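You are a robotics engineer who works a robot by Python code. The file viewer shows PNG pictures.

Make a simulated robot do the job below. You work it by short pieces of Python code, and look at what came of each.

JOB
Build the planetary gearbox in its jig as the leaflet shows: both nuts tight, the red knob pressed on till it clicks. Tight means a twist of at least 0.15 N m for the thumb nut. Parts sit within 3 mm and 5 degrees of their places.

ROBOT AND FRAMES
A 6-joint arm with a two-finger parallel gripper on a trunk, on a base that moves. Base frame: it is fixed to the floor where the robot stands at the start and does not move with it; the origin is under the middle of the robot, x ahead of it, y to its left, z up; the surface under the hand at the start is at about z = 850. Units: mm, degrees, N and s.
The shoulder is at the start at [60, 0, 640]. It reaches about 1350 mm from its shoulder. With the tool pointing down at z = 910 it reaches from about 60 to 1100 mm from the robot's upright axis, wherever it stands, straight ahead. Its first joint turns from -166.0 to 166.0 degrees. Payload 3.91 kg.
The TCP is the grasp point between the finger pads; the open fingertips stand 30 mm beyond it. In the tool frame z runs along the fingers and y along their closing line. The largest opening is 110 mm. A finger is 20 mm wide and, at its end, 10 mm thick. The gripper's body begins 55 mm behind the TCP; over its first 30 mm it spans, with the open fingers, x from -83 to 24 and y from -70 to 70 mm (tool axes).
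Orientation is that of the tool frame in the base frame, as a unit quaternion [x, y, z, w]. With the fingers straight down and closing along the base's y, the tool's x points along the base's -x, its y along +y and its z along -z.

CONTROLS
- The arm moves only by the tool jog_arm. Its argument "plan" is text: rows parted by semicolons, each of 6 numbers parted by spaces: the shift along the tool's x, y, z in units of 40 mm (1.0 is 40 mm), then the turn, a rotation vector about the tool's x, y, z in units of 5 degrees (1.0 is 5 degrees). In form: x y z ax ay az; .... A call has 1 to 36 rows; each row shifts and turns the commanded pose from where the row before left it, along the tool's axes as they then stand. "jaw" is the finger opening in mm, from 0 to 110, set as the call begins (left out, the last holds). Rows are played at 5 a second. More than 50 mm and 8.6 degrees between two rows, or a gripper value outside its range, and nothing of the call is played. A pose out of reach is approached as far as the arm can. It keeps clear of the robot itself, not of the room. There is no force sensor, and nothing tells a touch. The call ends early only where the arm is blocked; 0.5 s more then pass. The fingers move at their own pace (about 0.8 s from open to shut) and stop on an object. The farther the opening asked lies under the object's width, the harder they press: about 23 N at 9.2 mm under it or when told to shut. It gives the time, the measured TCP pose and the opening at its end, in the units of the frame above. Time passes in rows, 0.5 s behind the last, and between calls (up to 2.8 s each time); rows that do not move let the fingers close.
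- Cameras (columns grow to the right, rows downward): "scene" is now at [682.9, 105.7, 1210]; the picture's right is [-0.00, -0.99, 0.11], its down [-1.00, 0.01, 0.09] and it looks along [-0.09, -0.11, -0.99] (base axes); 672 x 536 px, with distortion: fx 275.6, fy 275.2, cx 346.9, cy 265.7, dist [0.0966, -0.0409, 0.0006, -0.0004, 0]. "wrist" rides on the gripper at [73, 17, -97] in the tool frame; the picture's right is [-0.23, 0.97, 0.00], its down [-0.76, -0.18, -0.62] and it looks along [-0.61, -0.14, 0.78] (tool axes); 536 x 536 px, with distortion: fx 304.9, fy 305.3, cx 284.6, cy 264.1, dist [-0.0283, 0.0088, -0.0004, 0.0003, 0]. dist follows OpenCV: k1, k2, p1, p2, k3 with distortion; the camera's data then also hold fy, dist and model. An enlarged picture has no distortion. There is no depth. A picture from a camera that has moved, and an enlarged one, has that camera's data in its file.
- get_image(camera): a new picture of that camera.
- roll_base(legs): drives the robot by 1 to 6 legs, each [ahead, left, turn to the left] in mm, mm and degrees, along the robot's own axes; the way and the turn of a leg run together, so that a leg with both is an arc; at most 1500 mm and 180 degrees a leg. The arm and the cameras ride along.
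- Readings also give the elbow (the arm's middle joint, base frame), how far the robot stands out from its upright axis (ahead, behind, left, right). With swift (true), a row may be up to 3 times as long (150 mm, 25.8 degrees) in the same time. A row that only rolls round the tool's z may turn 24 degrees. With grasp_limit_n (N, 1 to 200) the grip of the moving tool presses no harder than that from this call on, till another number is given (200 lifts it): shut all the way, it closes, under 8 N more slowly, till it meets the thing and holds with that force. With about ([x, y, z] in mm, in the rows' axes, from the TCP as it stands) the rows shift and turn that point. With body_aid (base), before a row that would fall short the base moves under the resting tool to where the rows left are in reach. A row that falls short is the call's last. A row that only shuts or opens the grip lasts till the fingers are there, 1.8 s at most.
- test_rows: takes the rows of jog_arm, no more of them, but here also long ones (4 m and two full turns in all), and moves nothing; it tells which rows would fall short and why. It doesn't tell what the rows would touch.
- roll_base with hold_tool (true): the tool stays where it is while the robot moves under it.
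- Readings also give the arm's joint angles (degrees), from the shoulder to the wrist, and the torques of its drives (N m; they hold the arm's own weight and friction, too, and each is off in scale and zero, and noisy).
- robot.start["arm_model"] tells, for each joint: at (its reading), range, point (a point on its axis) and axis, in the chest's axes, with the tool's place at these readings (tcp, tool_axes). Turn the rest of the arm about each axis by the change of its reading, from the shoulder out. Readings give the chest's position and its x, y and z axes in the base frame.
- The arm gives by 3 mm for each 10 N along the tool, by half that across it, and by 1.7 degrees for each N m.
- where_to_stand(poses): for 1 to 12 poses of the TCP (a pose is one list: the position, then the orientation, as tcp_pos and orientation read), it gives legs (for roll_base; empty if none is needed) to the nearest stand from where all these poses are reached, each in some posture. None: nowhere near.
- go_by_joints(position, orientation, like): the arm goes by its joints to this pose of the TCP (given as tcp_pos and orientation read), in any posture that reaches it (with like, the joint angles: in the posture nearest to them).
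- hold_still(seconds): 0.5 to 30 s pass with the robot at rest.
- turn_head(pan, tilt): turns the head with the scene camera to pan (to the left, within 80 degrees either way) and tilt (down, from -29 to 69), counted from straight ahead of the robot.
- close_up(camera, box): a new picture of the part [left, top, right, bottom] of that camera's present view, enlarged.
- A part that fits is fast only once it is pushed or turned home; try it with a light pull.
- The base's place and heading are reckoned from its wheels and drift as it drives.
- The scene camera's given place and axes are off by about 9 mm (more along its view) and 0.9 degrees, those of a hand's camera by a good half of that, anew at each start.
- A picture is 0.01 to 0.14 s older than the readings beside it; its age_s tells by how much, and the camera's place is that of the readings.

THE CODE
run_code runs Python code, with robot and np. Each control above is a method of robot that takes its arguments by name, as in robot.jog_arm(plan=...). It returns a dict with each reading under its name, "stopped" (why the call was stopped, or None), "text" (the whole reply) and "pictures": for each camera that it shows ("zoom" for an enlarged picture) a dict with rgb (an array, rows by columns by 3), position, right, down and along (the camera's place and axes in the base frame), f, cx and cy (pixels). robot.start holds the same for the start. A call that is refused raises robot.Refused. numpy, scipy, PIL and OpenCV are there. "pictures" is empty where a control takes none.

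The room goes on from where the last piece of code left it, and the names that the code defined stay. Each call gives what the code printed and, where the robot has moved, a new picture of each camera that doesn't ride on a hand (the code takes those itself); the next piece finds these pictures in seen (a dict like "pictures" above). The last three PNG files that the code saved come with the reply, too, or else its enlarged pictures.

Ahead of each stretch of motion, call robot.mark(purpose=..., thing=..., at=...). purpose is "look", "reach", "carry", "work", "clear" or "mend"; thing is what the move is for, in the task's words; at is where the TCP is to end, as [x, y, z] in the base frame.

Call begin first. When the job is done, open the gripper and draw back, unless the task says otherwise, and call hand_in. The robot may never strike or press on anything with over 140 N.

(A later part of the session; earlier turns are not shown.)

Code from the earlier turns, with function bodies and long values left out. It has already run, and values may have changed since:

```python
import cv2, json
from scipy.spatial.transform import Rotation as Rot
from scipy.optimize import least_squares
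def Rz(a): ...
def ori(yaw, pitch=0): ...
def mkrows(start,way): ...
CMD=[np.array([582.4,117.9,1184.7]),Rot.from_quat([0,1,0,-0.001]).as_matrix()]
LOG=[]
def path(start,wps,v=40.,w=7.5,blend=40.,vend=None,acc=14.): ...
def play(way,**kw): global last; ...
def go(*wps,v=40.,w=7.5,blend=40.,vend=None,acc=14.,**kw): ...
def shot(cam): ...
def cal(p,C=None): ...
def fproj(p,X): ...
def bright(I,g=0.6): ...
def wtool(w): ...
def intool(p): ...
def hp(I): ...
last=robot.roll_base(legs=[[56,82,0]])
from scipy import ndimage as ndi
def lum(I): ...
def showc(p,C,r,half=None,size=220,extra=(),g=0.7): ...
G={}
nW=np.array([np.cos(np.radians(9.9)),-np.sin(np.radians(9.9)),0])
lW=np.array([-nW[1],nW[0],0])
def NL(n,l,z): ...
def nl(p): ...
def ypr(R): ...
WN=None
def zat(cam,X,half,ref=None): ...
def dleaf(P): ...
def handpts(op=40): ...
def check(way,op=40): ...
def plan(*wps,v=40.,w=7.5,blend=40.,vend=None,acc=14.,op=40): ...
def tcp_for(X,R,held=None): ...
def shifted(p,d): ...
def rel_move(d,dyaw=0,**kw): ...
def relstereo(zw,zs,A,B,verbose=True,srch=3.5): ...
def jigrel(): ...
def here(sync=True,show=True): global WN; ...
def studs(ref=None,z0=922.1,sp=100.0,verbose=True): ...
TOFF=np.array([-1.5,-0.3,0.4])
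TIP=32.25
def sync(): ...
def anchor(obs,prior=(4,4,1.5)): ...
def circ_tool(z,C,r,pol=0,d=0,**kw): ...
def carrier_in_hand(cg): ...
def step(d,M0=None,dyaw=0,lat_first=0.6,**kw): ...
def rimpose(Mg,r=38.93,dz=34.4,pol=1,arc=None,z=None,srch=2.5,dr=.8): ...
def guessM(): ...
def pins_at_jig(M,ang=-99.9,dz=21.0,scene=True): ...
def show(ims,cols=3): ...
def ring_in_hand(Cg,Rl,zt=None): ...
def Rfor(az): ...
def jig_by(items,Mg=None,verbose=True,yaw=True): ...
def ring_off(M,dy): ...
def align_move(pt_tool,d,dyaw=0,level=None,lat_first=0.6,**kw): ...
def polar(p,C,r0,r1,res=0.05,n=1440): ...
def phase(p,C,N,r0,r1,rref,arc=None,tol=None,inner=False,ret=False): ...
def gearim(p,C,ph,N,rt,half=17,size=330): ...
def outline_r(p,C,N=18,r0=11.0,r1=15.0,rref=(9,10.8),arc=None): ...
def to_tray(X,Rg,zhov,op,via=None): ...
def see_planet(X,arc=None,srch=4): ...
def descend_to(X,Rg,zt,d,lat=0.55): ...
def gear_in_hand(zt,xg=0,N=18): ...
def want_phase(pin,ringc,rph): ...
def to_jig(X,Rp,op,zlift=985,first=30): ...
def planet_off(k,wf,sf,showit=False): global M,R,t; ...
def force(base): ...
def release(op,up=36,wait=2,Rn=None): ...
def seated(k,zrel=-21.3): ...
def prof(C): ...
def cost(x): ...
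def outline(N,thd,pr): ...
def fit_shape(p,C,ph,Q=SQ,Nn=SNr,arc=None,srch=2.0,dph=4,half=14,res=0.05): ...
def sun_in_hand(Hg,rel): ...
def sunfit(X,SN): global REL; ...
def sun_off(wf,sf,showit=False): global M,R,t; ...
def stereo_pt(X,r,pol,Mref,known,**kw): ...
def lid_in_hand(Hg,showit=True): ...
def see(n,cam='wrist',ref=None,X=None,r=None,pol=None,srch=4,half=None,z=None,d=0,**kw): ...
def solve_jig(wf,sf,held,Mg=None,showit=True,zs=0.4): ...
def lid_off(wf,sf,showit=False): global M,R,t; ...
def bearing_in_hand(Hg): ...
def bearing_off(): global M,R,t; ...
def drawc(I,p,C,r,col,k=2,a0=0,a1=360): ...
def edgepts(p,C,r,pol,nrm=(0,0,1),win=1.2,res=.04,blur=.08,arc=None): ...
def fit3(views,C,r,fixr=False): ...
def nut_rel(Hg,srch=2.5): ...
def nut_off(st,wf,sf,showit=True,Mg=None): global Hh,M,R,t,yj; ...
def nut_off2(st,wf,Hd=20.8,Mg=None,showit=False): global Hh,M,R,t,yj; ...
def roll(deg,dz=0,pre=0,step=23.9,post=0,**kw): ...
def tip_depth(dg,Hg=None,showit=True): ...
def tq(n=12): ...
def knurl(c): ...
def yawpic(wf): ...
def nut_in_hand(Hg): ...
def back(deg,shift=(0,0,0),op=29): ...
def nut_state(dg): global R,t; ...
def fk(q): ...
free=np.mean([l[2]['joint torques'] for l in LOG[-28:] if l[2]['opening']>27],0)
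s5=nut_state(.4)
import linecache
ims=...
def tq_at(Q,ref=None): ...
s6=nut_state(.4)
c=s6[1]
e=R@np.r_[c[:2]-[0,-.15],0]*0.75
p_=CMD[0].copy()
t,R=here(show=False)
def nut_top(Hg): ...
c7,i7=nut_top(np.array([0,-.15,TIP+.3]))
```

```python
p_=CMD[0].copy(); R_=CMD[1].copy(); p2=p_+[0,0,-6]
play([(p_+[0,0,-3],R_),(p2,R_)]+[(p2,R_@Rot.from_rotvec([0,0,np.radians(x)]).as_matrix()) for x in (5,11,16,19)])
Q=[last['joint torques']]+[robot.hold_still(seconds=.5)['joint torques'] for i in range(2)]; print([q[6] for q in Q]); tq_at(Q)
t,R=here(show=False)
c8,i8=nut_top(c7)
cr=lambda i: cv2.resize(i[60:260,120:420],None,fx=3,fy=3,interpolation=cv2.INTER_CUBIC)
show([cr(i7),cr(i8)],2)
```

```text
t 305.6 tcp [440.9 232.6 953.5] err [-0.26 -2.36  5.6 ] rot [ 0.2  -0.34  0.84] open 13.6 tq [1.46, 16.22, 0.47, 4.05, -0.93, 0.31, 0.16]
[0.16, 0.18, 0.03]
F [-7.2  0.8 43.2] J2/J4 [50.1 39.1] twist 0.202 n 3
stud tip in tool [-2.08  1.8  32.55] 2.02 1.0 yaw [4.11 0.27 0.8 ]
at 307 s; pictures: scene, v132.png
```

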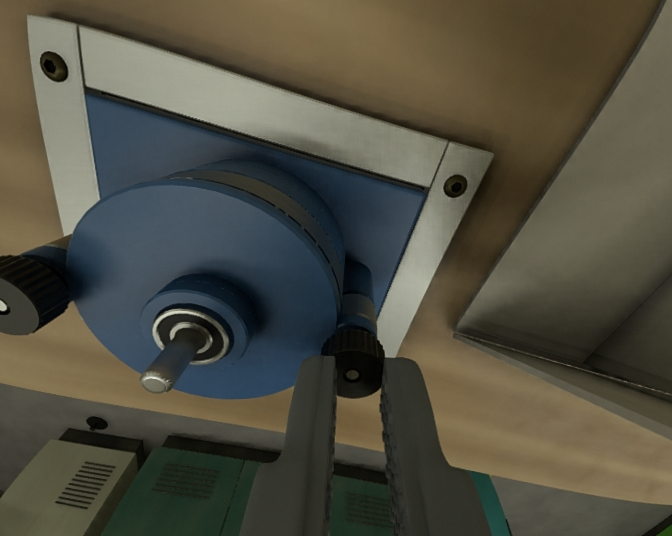

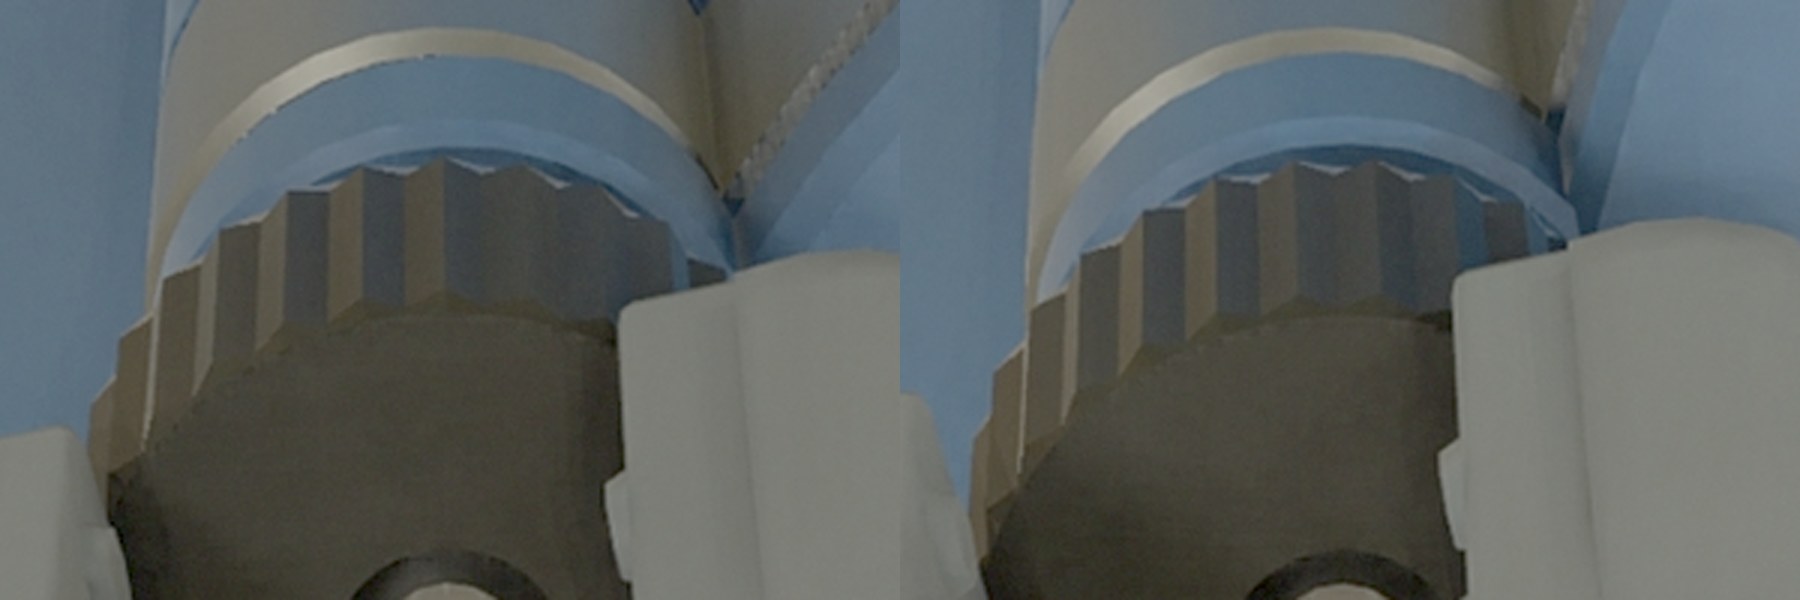

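```python
Q+=[robot.hold_still(seconds=.5)['joint torques'] for i in range(3)]; print([q[6] for q in Q]); tq_at(Q)
print('J7 zero',np.mean([l[2]['joint torques'][6] for l in LOG[:-30]]).round(3))
def tooth_az(c,z=None):
    """world azimuth of a knurl tooth tip, mod 12.857; c nut top centre in the tool frame"""
    t,R=wtool(WN); z=z or zat('wrist',t+R@c,13); p=intool(z); L=lum(z['rgb'].astype(np.float32)); O=np.array(p['position']); a0=np.degrees(np.arctan2(*(O-c)[1::-1]))
    gx=np.abs(ndi.gaussian_filter(L,1.0,order=(0,1)))**.7; best=[]
    for ph in np.arange(0,360/28,.1):
        A=ph+360/28*np.arange(-5,6); sc=0;n=0
        for dA,rr in ((0,11.0),(180/28,10.45)):
            B=A+dA; w=np.clip(1-np.abs(B-a0)/32,0,None); B=np.radians(B)
            for dz_ in (2,3,4,5,6,7):
                uv=fproj(p,c+np.c_[rr*np.cos(B),rr*np.sin(B),0*B+dz_]); sc+=(w*ndi.map_coordinates(gx,[uv[:,1],uv[:,0]],order=1)).sum()*(1.5 if dA==0 else 1); n+=w.sum()
        best.append((sc/n,ph))
    ph=max(best)[1]; d=R@[np.cos(np.radians(ph)),np.sin(np.radians(ph)),0]; az=np.degrees(np.arctan2(d[1],d[0]))%(360/28)
    print('tooth az',az.round(2),'mod half',(az%(180/28)).round(2)); return az
tooth_az(c8-[0,0,.3])
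yw0=22.68; print('before, from the 56-fold phase:',[(round((y_-k_)%(180/28),2)) for y_,k_ in ((-0.85,.48),(-1.03,.47),(-1.26,.11),(-1.37,-.44),(-.98,.14),(22.68,-.05))], 'now',round((ypr(R)[0]-knurl(c8-[0,0,.3])[0])%(180/28),2))
```

```text
[0.16, 0.18, 0.03, 0.02, -0.05, -0.1]
F [-6.8  0.2 43.1] J2/J4 [49.8 39.1] twist 0.119 n 6
J7 zero -0.091
tooth az 11.26 mod half 4.83
before, from the 56-fold phase: [5.1, 4.93, 5.06, 5.5, 5.31, 3.44] now 4.4
at 308 s; pictures: scene, 1439_zoom.png, 1440_zoom.png
```

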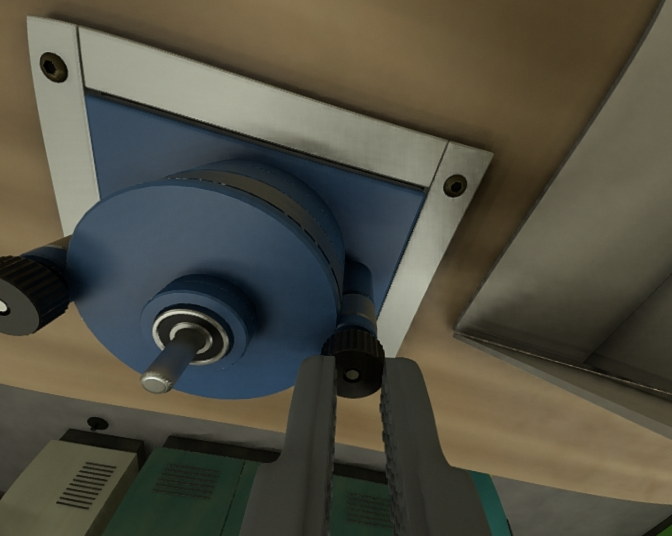

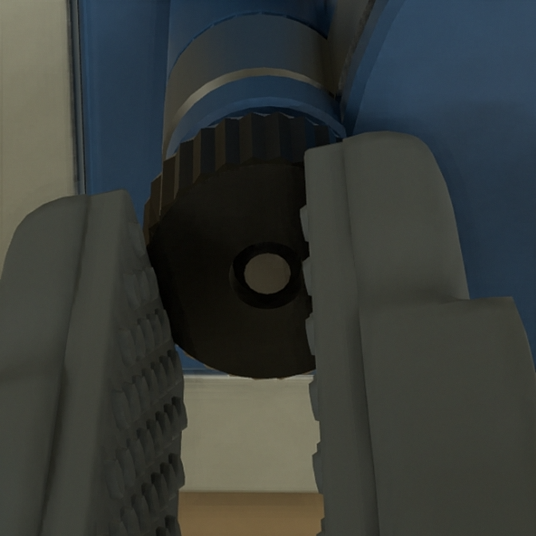

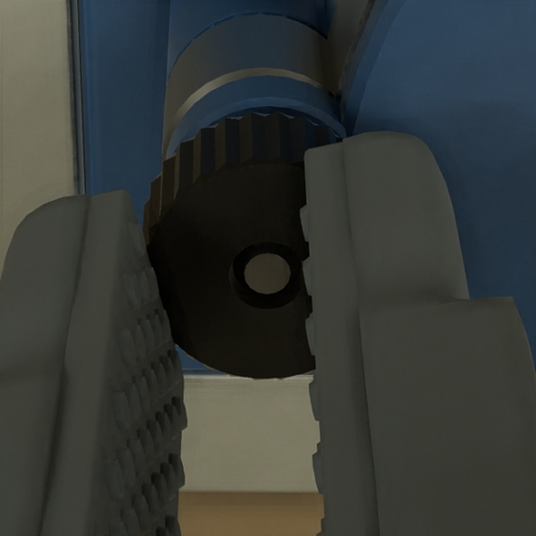

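```python
t,R=here(show=False); P2=t+R@c8   # right stud tip, in the present wrist frame
P1=P2+lW*100; Rn=ori(46,0)
tgt=P1-Rn@np.array([0,-.15,TIP+.3+4.5]); print(P2,P1,tgt)
# the arm is pressed in by about 19 mm: its aim lies that much lower
CMD[0]=CMD[0]+np.array([1.8,0.9,-19.0])
way=plan((np.r_[CMD[0][:2],984],CMD[1]),(np.r_[tgt[:2],984],Rn),(tgt,Rn),v=30,acc=10,vend=5,blend=[20,18],op=14)
print([np.round(p-P2,0).tolist() for p,_ in way])
robot.mark(purpose='reach',thing='first thumb nut',at=[459.2,333.4,958])
play(way,jaw=13)
t,R=here(); c9,i9=nut_top(R.T@(P1-t)*[1,1,0]+[0,0,last['tcp_pos'][2]+TOFF[2]-922.1])
free1=np.array(last['joint torques']); az0=tooth_az(c9-[0,0,.2])
show([i9,bright(zat('scene',t+R@c9,17)['rgb'],.5)],2)
```

```text
[442.52 235.17 921.3 ] [459.71 333.68 921.3 ] [459.6  333.79 958.35]
12 rows {'leaf': (24.1, (0, 'body')), 'wall': (363.8, (1, 'head')), 'forearm': (97.3, 0), 'upperarm': (107.2, 11)}
[[-0.0, -1.0, 20.0], [-0.0, -1.0, 36.0], [1.0, 3.0, 60.0], [4.0, 21.0, 63.0], [7.0, 38.0, 63.0], [10.0, 55.0, 63.0], [12.0, 71.0, 63.0], [15.0, 84.0, 63.0], [16.0, 94.0, 60.0], [17.0, 98.0, 49.0], [17.0, 99.0, 40.0], [17.0, 99.0, 37.0]]
t 311.1 tcp [459.3 333.3 956.5] err [-0.3  -0.49 -1.85] rot [-0.84  0.51  0.05] open 14.0 tq [-0.17, -8.48, 0.48, -17.12, 0.17, -0.02, -0.16]
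wrist-derived [457.9  333.   957.14] yaw/lean [45.88 -0.63 -0.85] | vs cmd [-1.7  -0.79 -1.21]
stud tip in tool [-1.59  0.64 34.8 ] 2.02 1.0 yaw [45.88 -0.63 -0.85]
tooth az 4.9 mod half 4.9
at 311 s; pictures: scene, v133.png
```

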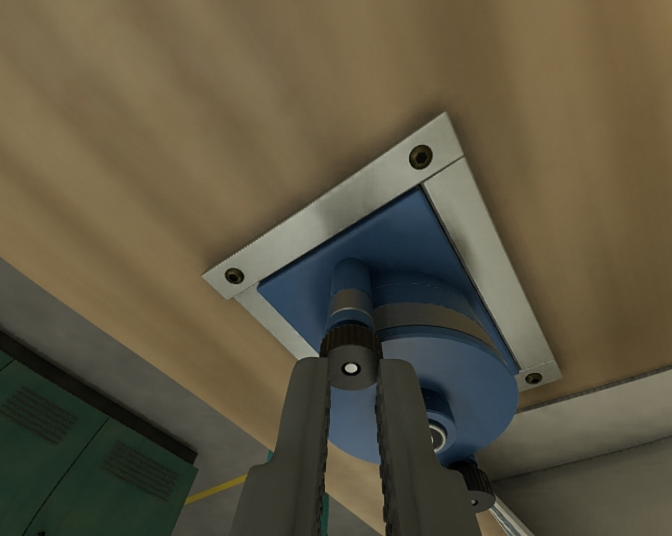

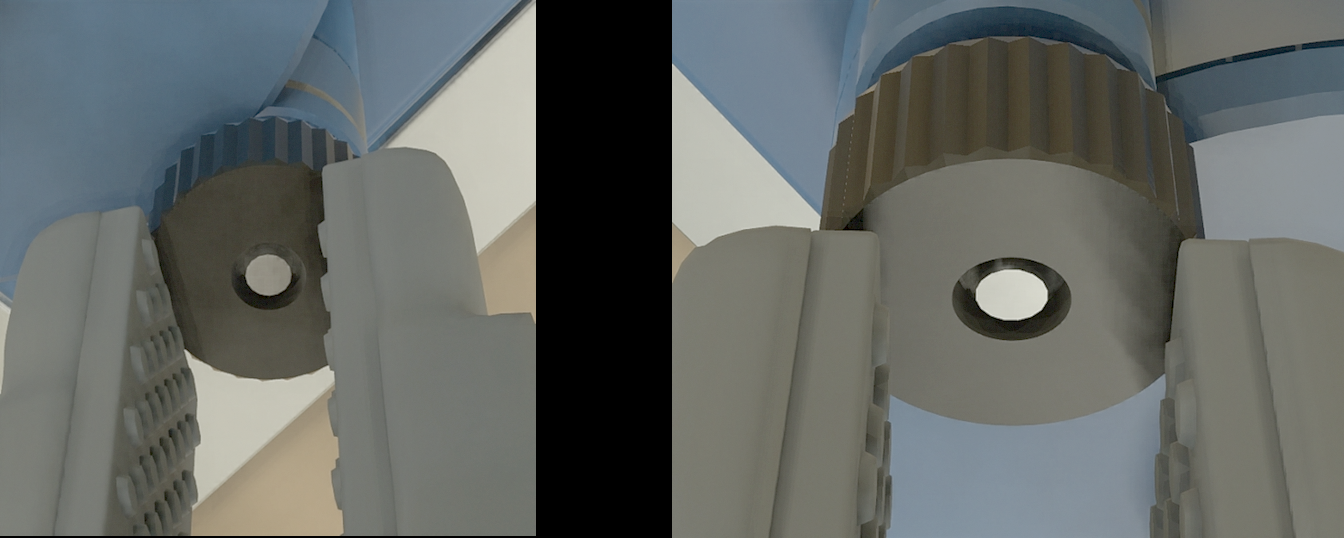

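```python
robot.mark(purpose='work',thing='tighten the first thumb nut with the fingertips on its top',at=[459.2,333.4,954])
Pn=t+R@c9; Rn=ori(46,0); top=Pn-Rn@np.array([0,-.15,TIP+.2]); top[:2]=CMD[0][:2]+(top[:2]-CMD[0][:2])*.85
er=np.array([np.cos(np.radians(36)),np.sin(np.radians(36)),0]); p2=top+[0,0,-19.]+er*1.2
way=[(np.r_[top[:2],CMD[0][2]],Rn)]+path((np.r_[top[:2],CMD[0][2]],Rn),[(top,Rn),(p2,Rn)],v=4,acc=4,vend=4,blend=0)+[(p2,Rn@Rot.from_rotvec([0,0,np.radians(x)]).as_matrix()) for x in (0,5,11,17,21)]
play(way)
tq_at([last['joint torques']],np.r_[free1[:6],-.09])
t,R=here(show=False); c10,i10=nut_top(np.array([0,-.15,TIP+.2])); az1=tooth_az(c10-[0,0,.2])
show([cr(i9),cr(i10)],2)
```

```text
t 314.2 tcp [459.8 334.2 954. ] err [ 0.8  -0.5  18.23] rot [-0.07 -0.72  0.29] open 14.1 tq [-1.82, 11.68, 0.19, 2.06, 1.91, -0.09, 0.1]
F [-3.6 -8.3 40.4] J2/J4 [47.4 35. ] twist 0.19 n 1
stud tip in tool [ 0.36 -0.59 32.45] 2.01 0.98 yaw [25.31  0.6  -0.03]
tooth az 12.16 mod half 5.73
at 314 s; pictures: scene, v134.png
```

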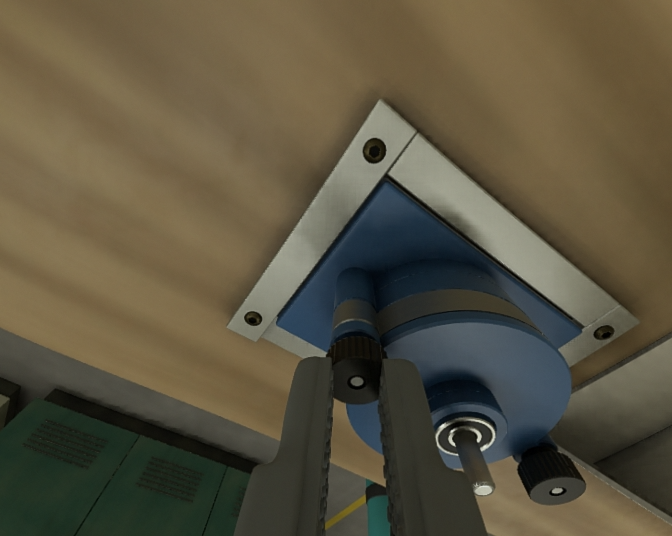

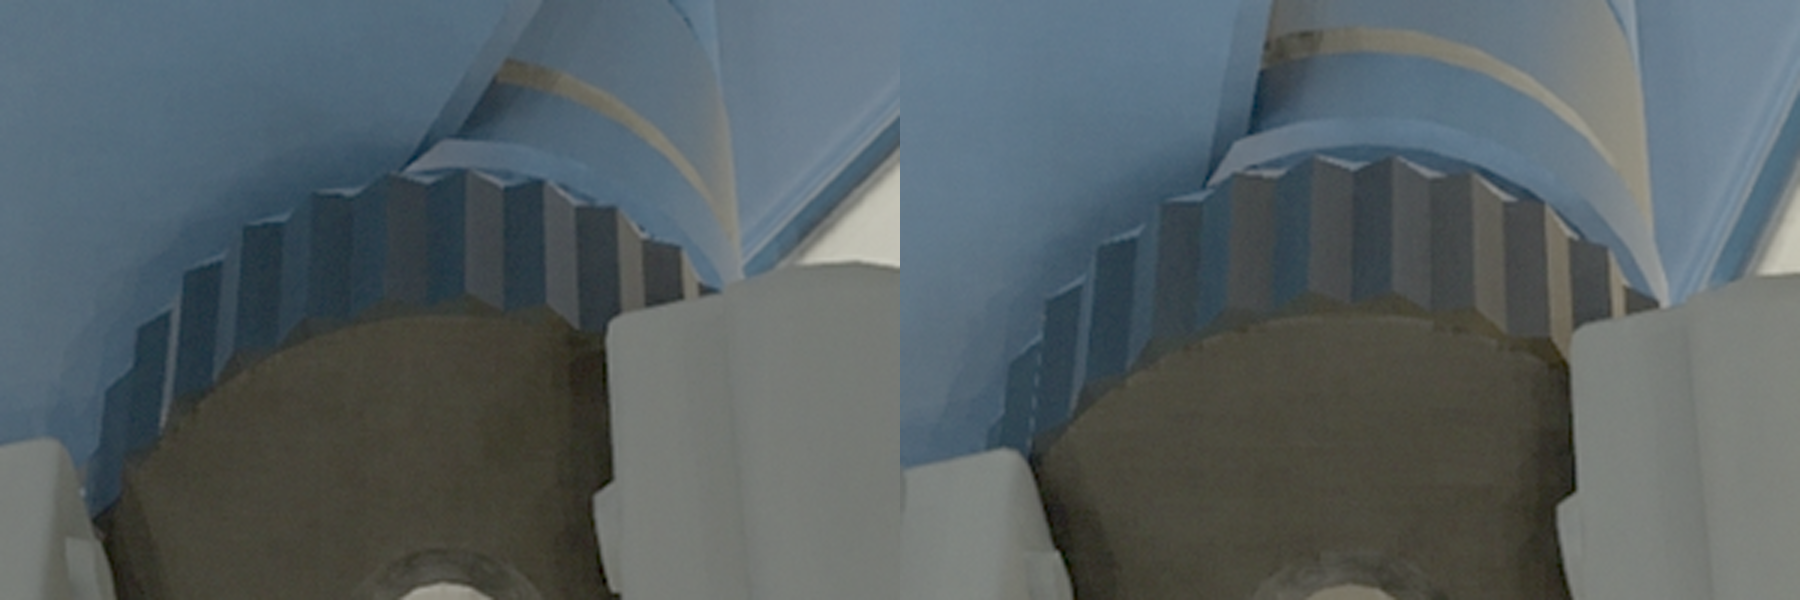

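```python
p_=CMD[0].copy(); R_=CMD[1].copy(); p2=p_+[0,0,-3]
play([(p2,R_)]+[(p2,R_@Rot.from_rotvec([0,0,np.radians(x)]).as_matrix()) for x in (3,6.5,10)])
tq_at([last['joint torques']],np.r_[free1[:6],-.09])
t,R=here(show=False); c11,i11=nut_top(np.array([0,-.15,TIP+.2])); az2=tooth_az(c11-[0,0,.2])
show([cr(i10),cr(i11)],2)
```

```text
t 315.6 tcp [459.9 333.8 954. ] err [ 2.37 -0.19  3.72] rot [ 0.24 -0.07  0.09] open 13.7 tq [-0.91, 14.29, 0.18, 6.34, 1.3, 0.69, -0.03]
F [-3.5 -5.5 47.4] J2/J4 [53.5 42.8] twist 0.06 n 1
stud tip in tool [ 0.22 -0.47 32.45] 2.02 1.0 yaw [15.34  0.54  0.23]
tooth az 6.54 mod half 0.11
at 316 s; pictures: scene, v135.png
```

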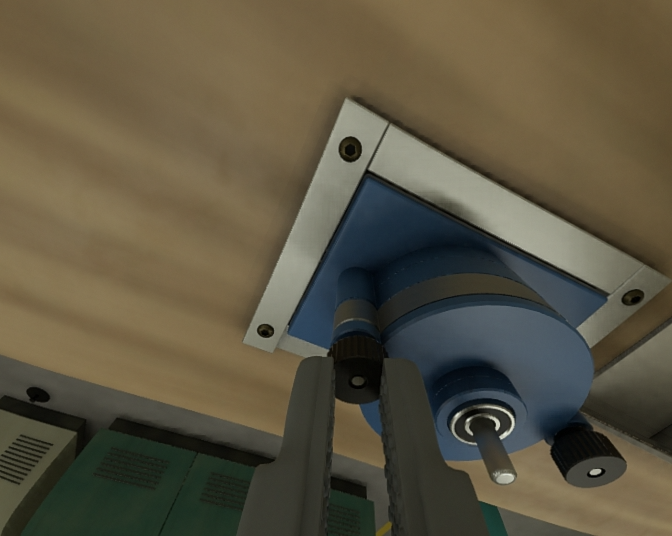

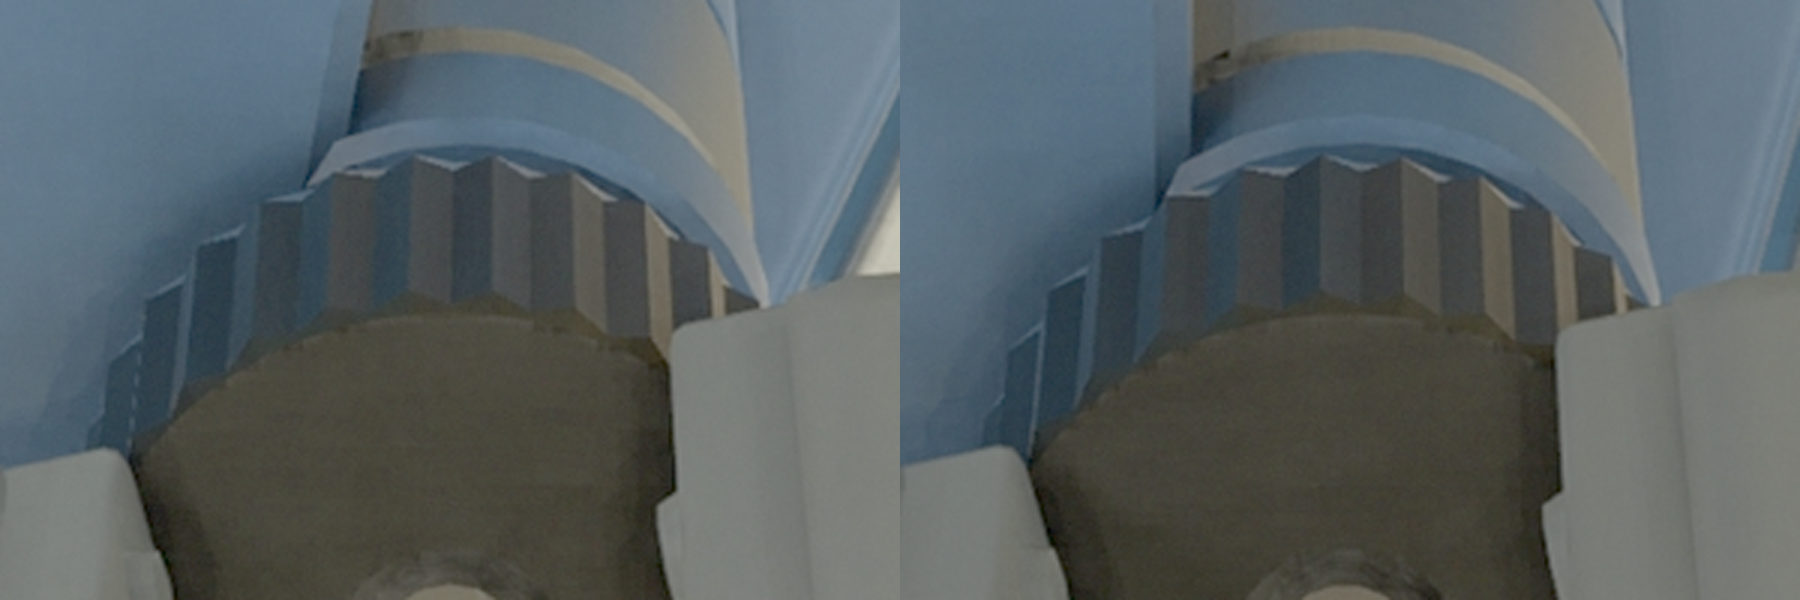

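```python
def apex(c):
    """tool-frame angle of a tooth tip from the zigzag of the knurl's lower rim and its edges, mod 12.857"""
    t,R=wtool(WN); z=zat('wrist',t+R@c,13); p=intool(z); L=ndi.gaussian_filter(lum(z['rgb'].astype(np.float32)),.7); O=np.array(p['position']); a0=np.degrees(np.arctan2(*(O-c)[1::-1])); per=360/28
    gx=np.abs(ndi.gaussian_filter(L,.7,order=(0,1)))**.7; gy=np.hypot(ndi.gaussian_filter(L,.7,order=(1,0)),ndi.gaussian_filter(L,.7,order=(0,1)))**.7; best=[]
    B=np.arange(a0-30,a0+30,.4); w=np.hanning(len(B))**.5
    for ph in np.arange(0,per,.15):
        rr=11.0-0.6*np.abs((B-ph+per/2)%per-per/2)/(per/2); s1=0
        for zz_ in np.arange(8.6,10.2,.1):
            uv=fproj(p,c+np.c_[rr*np.cos(np.radians(B)),rr*np.sin(np.radians(B)),0*B+zz_]); s1=max(s1,(w*ndi.map_coordinates(gy,[uv[:,1],uv[:,0]],order=1)).sum()/w.sum())
        A=ph+per*np.arange(-4,6); w2=np.clip(1-np.abs(A-a0)/32,0,None); s2=0
        for zz_ in (2,3,4,5,6,7,8):
            uv=fproj(p,c+np.c_[11*np.cos(np.radians(A)),11*np.sin(np.radians(A)),0*A+zz_]); s2+=(w2*ndi.map_coordinates(gx,[uv[:,1],uv[:,0]],order=1)).sum()/w2.sum()/7
        best.append((s1+.5*s2,ph,s1))
    return max(best)[1]
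def twist_step(deg,a_prev,dz=0,ref=None):
    global t,R
    y0=ypr(wtool(WN)[1])[0]; p2=CMD[0]+[0,0,-dz]; R_=CMD[1].copy(); n=int(np.ceil(deg/5.5))
    play([(p2,R_)]*(dz!=0)+[(p2,R_@Rot.from_rotvec([0,0,np.radians(deg*(k+1)/n)]).as_matrix()) for k in range(n)])
    F,tw=tq_at([last['joint torques']],np.r_[(free1 if ref is None else ref)[:6],-.09])
    t,R=here(show=False); c,i=nut_top(np.array([0,-.15,TIP+.2])); a=apex(c-[0,0,.2]); turned=(y0-ypr(R)[0]+180)%360-180
    print('>>> hand turned %.1f  slip (mod 12.86) %.1f  twist %.2f'%(turned,(a_prev-a+1.5)%(360/28)-1.5,tw)); return a,i,(a_prev-a+1.5)%(360/28)-1.5
a_=apex(c11-[0,0,.2]); print(a_); ims=[cr(i11)]
a_,i_,sl=twist_step(10,a_); ims.append(cr(i_))
show(ims,2)
```

```text
8.85
t 316.5 tcp [460.  333.9 954. ] err [2.22 0.38 0.15] rot [-0.19 -0.37  0.05] open 14.4 tq [-2.0, 14.14, 0.38, 6.49, 1.74, -0.12, 0.13]
F [-2.5 -7.7 47.4] J2/J4 [53.1 43. ] twist 0.22 n 1
stud tip in tool [ 0.4  -0.64 32.45] 2.01 1.0 yaw [5.28 0.9  0.17]
>>> hand turned 10.1  slip (mod 12.86) 10.9  twist 0.22
at 316 s; pictures: scene, v136.png
```

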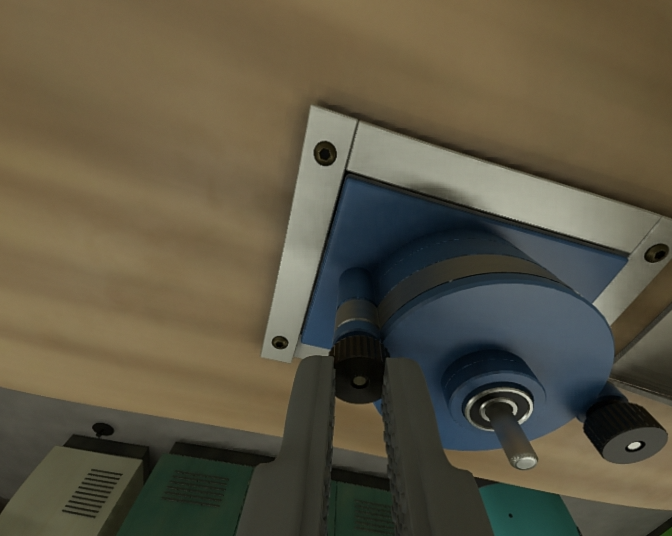

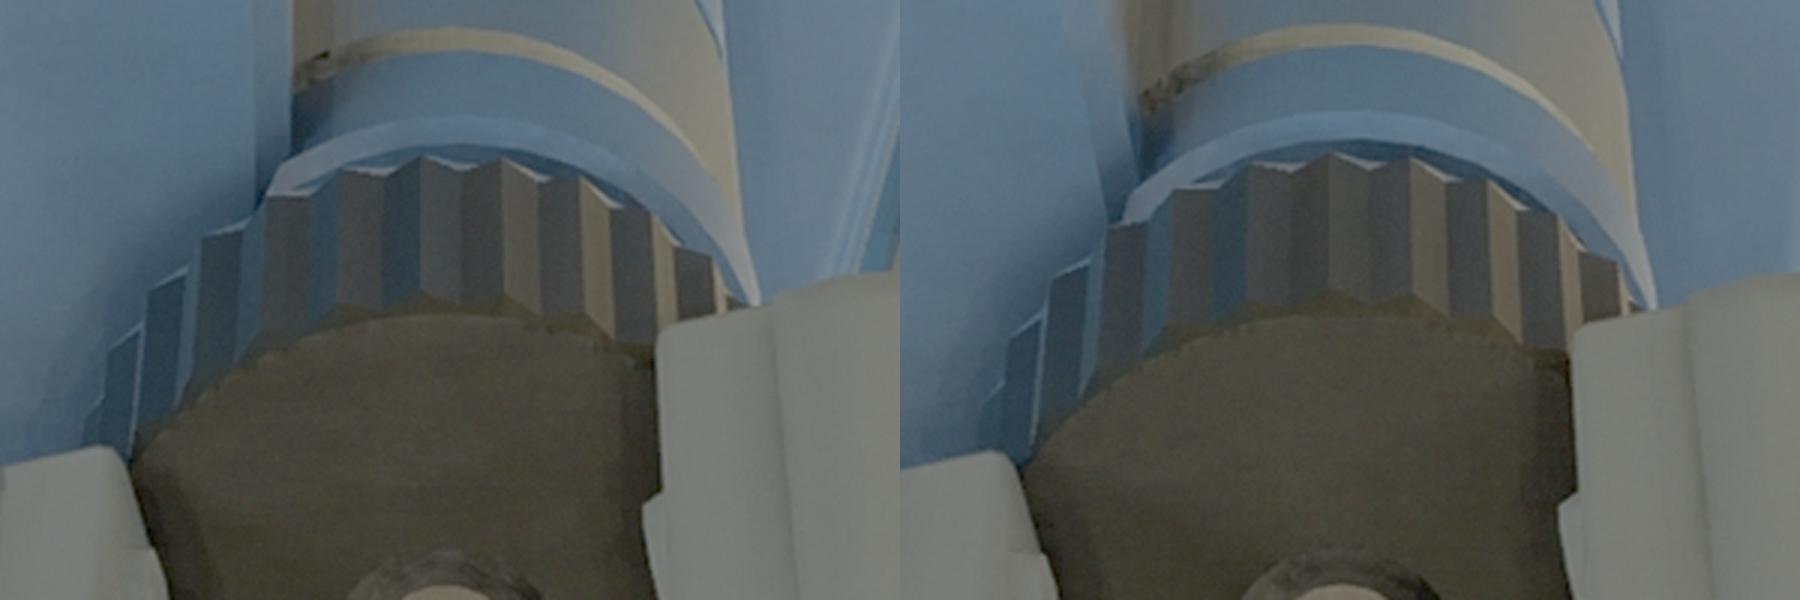

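```python
t,R=wtool(WN); c,_=nut_top(np.array([0,-.15,TIP+.2])); c=c-[0,0,.2]
z=zat('wrist',t+R@c,13); p=intool(z)
A=np.arange(-60,85,.125); Z=np.arange(-1,12,.03)
def unwrap(z,c,r=11.0):
    p=intool(z); AA,ZZ=np.meshgrid(np.radians(A),Z); uv=fproj(p,(c+np.stack([r*np.cos(AA),r*np.sin(AA),ZZ],-1)).reshape(-1,3)).reshape(len(Z),len(A),2).astype(np.float32)
    I=cv2.remap(bright(z['rgb'],.5),uv[...,0],uv[...,1],cv2.INTER_CUBIC)
    for a in range(-60,85,10): cv2.line(I,(int((a+60)*8),0),(int((a+60)*8),14),(255,0,0),1); cv2.putText(I,str(a),(int((a+60)*8)+2,28),0,.45,(255,0,0))
    return I
SN=shot('scene'); X2=t+R@c-lW*100; zs=zat('scene',X2+[0,0,-3],16,SN)
show([unwrap(z,c),cv2.resize(bright(zs['rgb'],.5),None,fx=1.6,fy=1.6,interpolation=cv2.INTER_CUBIC)],1)
```

```text
stud tip in tool [ 0.4  -0.64 32.45] 2.01 1.0 yaw [5.28 0.9  0.17]
at 316 s; pictures: v137.png
```

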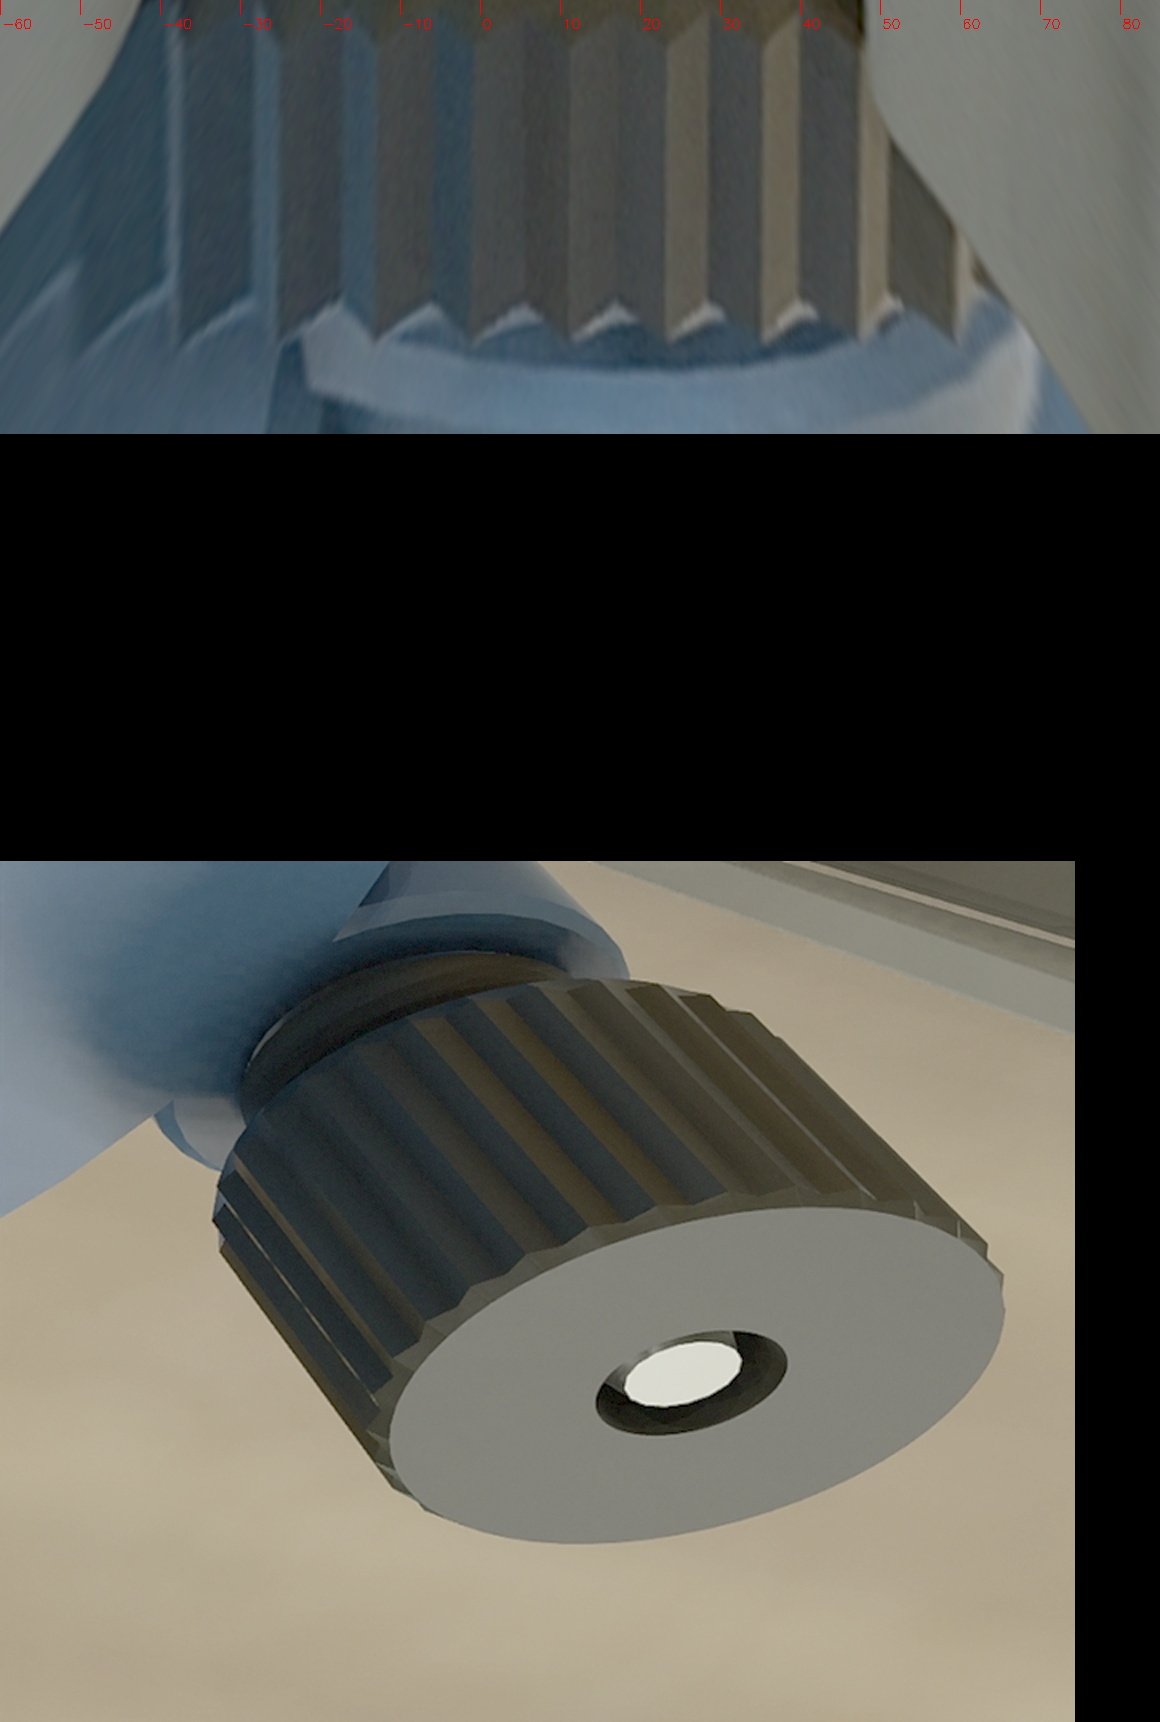

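```python
t,R=wtool(WN)
CMD[0]=t+np.array([1.0,0.5,-22.0]); CMD[1]=ori(5.0,0)
X=G['knob']-nW*5; Rg=ori(80.1,0); zh=873.7+TIP+14
way=plan((np.r_[CMD[0][:2],985],CMD[1]),(NL(570,405,998),ori(35)),(NL(715,300,995),Rg),(np.r_[X[:2]-nW[:2]*12,975],Rg),(np.r_[X[:2],zh],Rg),blend=[22,70,70,40],vend=7,op=36,w=8.3,acc=10)
print(robot.test_rows(plan=mkrows(CMD,way[:36]))['text'][:100])
robot.mark(purpose='clear',thing='first thumb nut',at=[459.2,333.4,965])
k=next(i for i,(p,_) in enumerate(way) if p[2]>958); print(k,[np.round(p,0).tolist() for p,_ in way[:6]])
```

```text
23 rows {'leaf': (52.1, (8, 'wcam')), 'wall': (9.6, (22, 'body')), 'forearm': (35.5, 22), 'upperarm': (25.5, 22)}
every row is in reach
2 [[460.0, 335.0, 939.0], [460.0, 335.0, 956.0], [465.0, 334.0, 980.0], [498.0, 328.0, 988.0], [536.0, 320.0, 991.0], [574.0, 312.0, 994.0]]
at 316 s; pictures: scene
```

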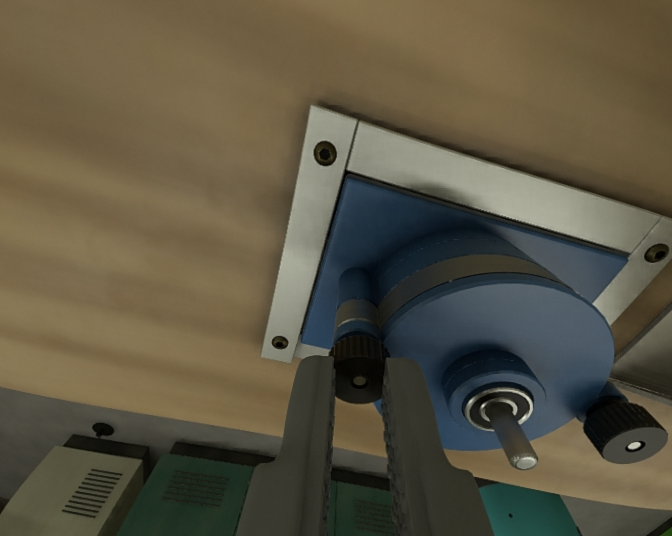

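```python
go((np.r_[CMD[0][:2],972],CMD[1]),v=25,acc=10,vend=12)
t,R=here()
robot.mark(purpose='reach',thing='red knob',at=[X[0],X[1],893])
way=plan((NL(470,407,995),ori(18)),(NL(570,405,998),ori(38)),(NL(715,300,995),Rg),(np.r_[X[:2]-nW[:2]*12,975],Rg),(np.r_[X[:2],zh],Rg),blend=[40,70,70,40],vend=7,op=36,w=8.3)
play(way,jaw=37)
t,R=here()
dz=np.array([0,0,last['tcp_pos'][2]+TOFF[2]-t[2]]); print(dz, nl(t))
Xk=G['knob']-dz
show([WN['rgb'],bright(zat('wrist',Xk-[0,0,5],22)['rgb'],.6),bright(zat('scene',Xk-[0,0,5],22)['rgb'],.6)],3)
```

```text
t 317.7 tcp [460.5 335.6 972.2] err [0.67 0.19 0.2 ] rot [ 0.02 -0.46 -0.07] open 13.6 tq [-0.85, -8.94, 0.24, -16.87, 0.04, 0.04, -0.1]
wrist-derived [458.86 335.09 973.1 ] yaw/lean [4.98 0.53 0.1 ] | vs cmd [-0.97 -0.31  1.1 ]
21 rows {'leaf': (50.8, (7, 'wcam')), 'wall': (9.6, (20, 'body')), 'forearm': (35.5, 20), 'upperarm': (25.5, 20)}
t 322.8 tcp [801.2 -83.5 917.2] err [ 1.42  0.94 -2.75] rot [0.1  0.24 0.17] open 37.2 tq [-0.66, -38.59, 0.49, -17.51, 0.3, 0.2, -0.02]
wrist-derived [798.47 -83.86 917.55] yaw/lean [80.11 -0.35  0.17] | vs cmd [-1.31  0.58 -2.4 ]
[0.   0.   0.05] [801.    54.67 917.55]
at 323 s; pictures: scene, v138.png
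```

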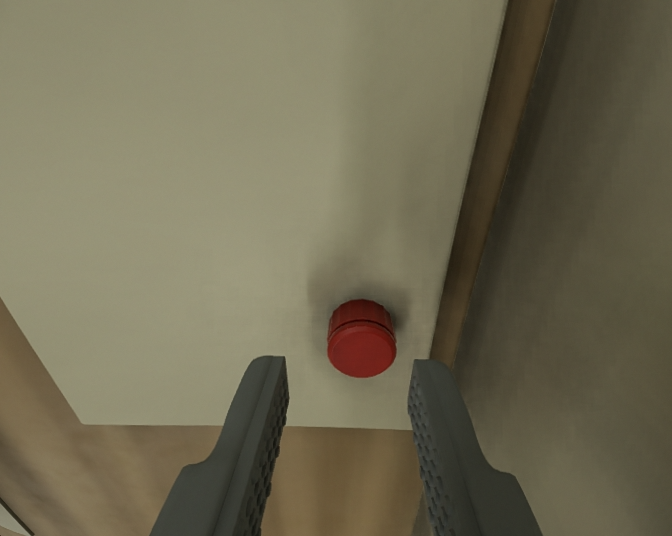

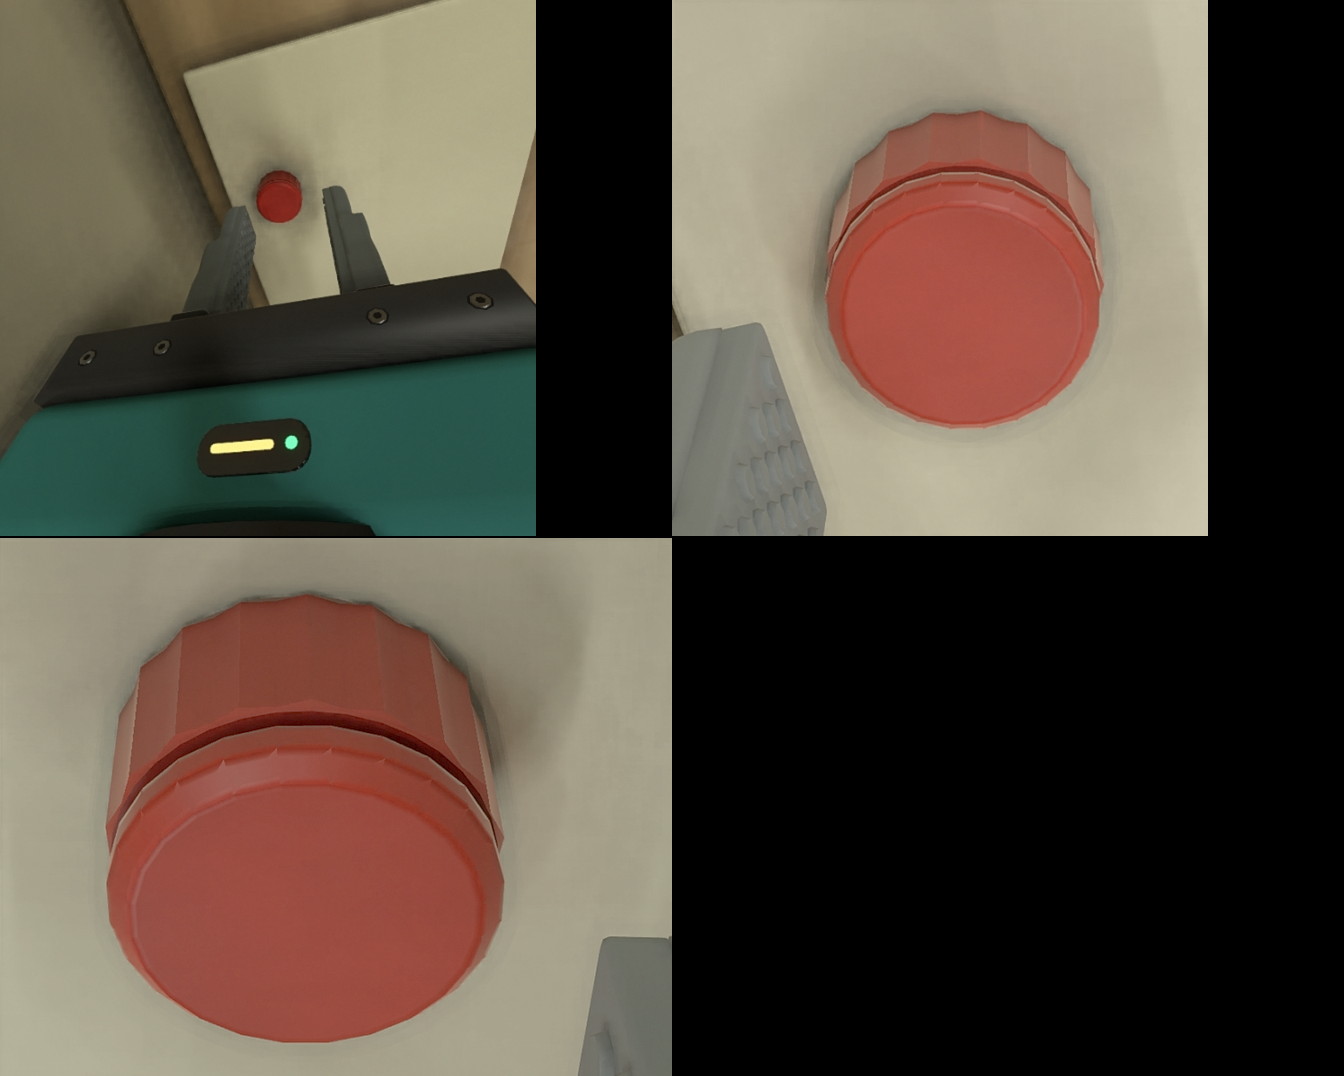

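```python
red=lambda I: I[...,0].astype(np.float32)-I[...,1].astype(np.float32)
grn=lambda I: I[...,1].astype(np.float32)
SN=shot('scene'); zW=zat('wrist',Xk-[0,0,5],20); zS=zat('scene',Xk-[0,0,5],20,SN); zt0=858.2-dz[2]
res={}
for nm_,z,az in (('w',zW,260+12),('s',zS,80)):
    p=cal(z)
    foot=see('k',X=np.r_[Xk[:2],zt0],z=z,r=12.3,pol=1,srch=3,dr=.6,arc=[(az-70,az+70)],feat=grn,win=.6)
    ring=see('k',X=np.r_[Xk[:2],zt0+17],z=z,r=10.8,pol=0,srch=3,dr=.7,feat=grn)
    O=p['position']; u=ring['c']-O; k=((foot['c']-O)[:2]@u[:2])/(u[:2]@u[:2]); top=O+u*k
    print(nm_,'foot',foot['c']-t,round(foot['r'],2),round(foot['fr'],2),'ring r',round(ring['r']*k,2),round(ring['fr'],2),'top',top-t,'height',top[2]-zt0)
    res[nm_]=(foot,ring,top)
show([cv2.resize(res[a][b]['im'],(450,450),interpolation=cv2.INTER_CUBIC) for a in 'ws' for b in (0,1)],4)
```

```text
w foot [  4.83   0.24 -59.4 ] 13.55 0.65 ring r 11.32 0.39 top [  4.53   0.39 -43.79] height 15.608338870517741
s foot [  4.63  -2.38 -59.4 ] 12.76 0.51 ring r 10.9 0.5 top [  4.37  -2.35 -42.34] height 17.064399841653994
at 323 s; pictures: v139.png
```

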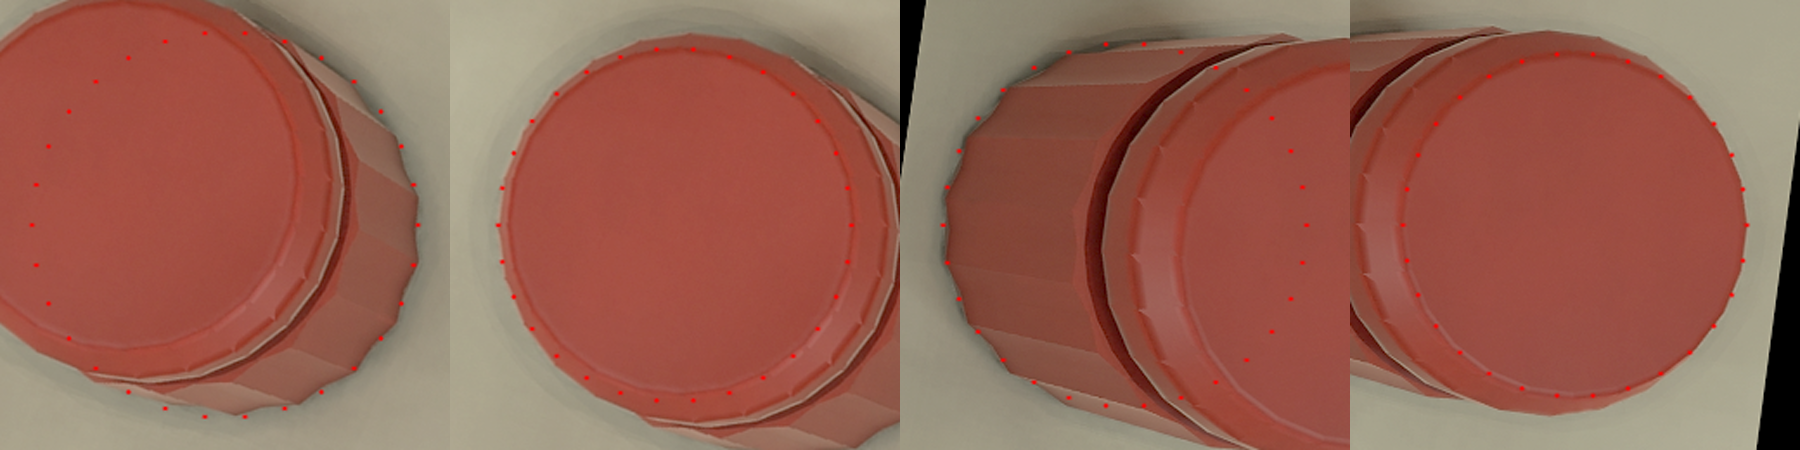

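```python
def ridge(p,C,r,ex=np.array([1.,0,0]),ey=np.array([0,1.,0]),wins=(1.0,.5,.35),arc=None):
    L=ndi.gaussian_filter(np.log(p['rgb'][...,1].astype(np.float32)+p['rgb'][...,2]+10),.8); C=np.array(C,float)
    A=np.arange(0,360,3.)
    if arc: A=A[np.any([((A-a0)%360)<=((a1-a0)%360) for a0,a1 in arc],axis=0)]
    for w in wins:
        tt=np.arange(-w-.6,w+.6,.03); P=[]
        for a in np.radians(A):
            u=np.cos(a)*ex+np.sin(a)*ey; Q=C+np.outer(r+tt,u); uv=fproj(p,Q); v=ndi.map_coordinates(L,[uv[:,1],uv[:,0]],order=1)
            k_=8; g=np.minimum(np.roll(v,k_),np.roll(v,-k_))-v; g[np.abs(tt)>w]=-9; k=g.argmax()
            if g[k]>0.012: P.append(Q[k])
        P=np.array(P); D=np.c_[(P-C)@ex,(P-C)@ey]
        s=least_squares(lambda x: np.hypot(*(D-x[:2]).T)-x[2],[0,0,r],loss='cauchy',f_scale=.05); C=C+s.x[0]*ex+s.x[1]*ey; r=s.x[2]
    return C,r,np.sum(np.abs(s.fun)<.12)/len(A)
def flute_tips(p,C,az,span=62):
    L=ndi.gaussian_filter(p['rgb'][...,0].astype(np.float32)-p['rgb'][...,1],.7); A=np.arange(az-span,az+span,.5); tt=np.arange(11,15,.02); rr=[]
    for a in np.radians(A):
        uv=fproj(p,C+np.outer(tt,[np.cos(a),np.sin(a),0])); v=ndi.map_coordinates(L,[uv[:,1],uv[:,0]],order=1); rr.append(tt[ndi.gaussian_filter1d(v,4,order=1).argmin()])
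    rr=np.array(rr); P=np.c_[rr*np.cos(np.radians(A)),rr*np.sin(np.radians(A))]
    best=None
    for N in (14,15,16,17,18,20):
        for ph in np.arange(0,360/N,3):
            def f(x):
                D=P-x[:2]; a=np.degrees(np.arctan2(D[:,1],D[:,0]))-az; a=(a+180)%360-180; return np.hypot(*D.T)-(x[2]-x[3]*np.abs(((a-x[4])*N/360+.5)%1-.5)*2)
            s=least_squares(f,[0,0,13,.4,ph],loss='soft_l1',f_scale=.05)
            if s.x[3]>0 and (best is None or s.cost<best[0]): best=(s.cost,N,s.x)
    print('flutes',best[1],best[2].round(2),round(best[0],3)); return C+np.r_[best[2][:2],0],best[2][2]
ims=[]
for nm_,z,az in (('w',zW,272),('s',zS,80)):
    p=cal(z); foot,ring,top=res[nm_]; O=p['position']
    C,r,fr=ridge(p,ring['c'],10.9); fc,fr_=flute_tips(p,foot['c'],az)
    u=C-O; k=((fc-O)[:2]@u[:2])/(u[:2]@u[:2]); top=O+u*k
    print(nm_,'foot',fc-t,'R',round(fr_,2),'ring r',round(r*k,2),round(fr,2),'top',top-t,'height',round(top[2]-zt0,2)); res[nm_+'2']=(fc,C,r,O,top)
    ims.append(showc(p,C,r,half=14,size=500,g=.6))
show(ims,2)
```

```text
flutes 17 [-0.58 -1.38 12.42  0.46  9.23] 1.49
w foot [  4.26  -1.14 -59.4 ] R 12.42 ring r 10.84 0.98 top [  4.19  -1.11 -41.61] height 17.79
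flutes 18 [-0.36 -0.25 13.03  0.47 19.96] 0.045
s foot [  4.27  -2.62 -59.4 ] R 13.03 ring r 10.95 0.96 top [  4.24  -2.62 -42.87] height 16.53
at 323 s; pictures: v140.png
```

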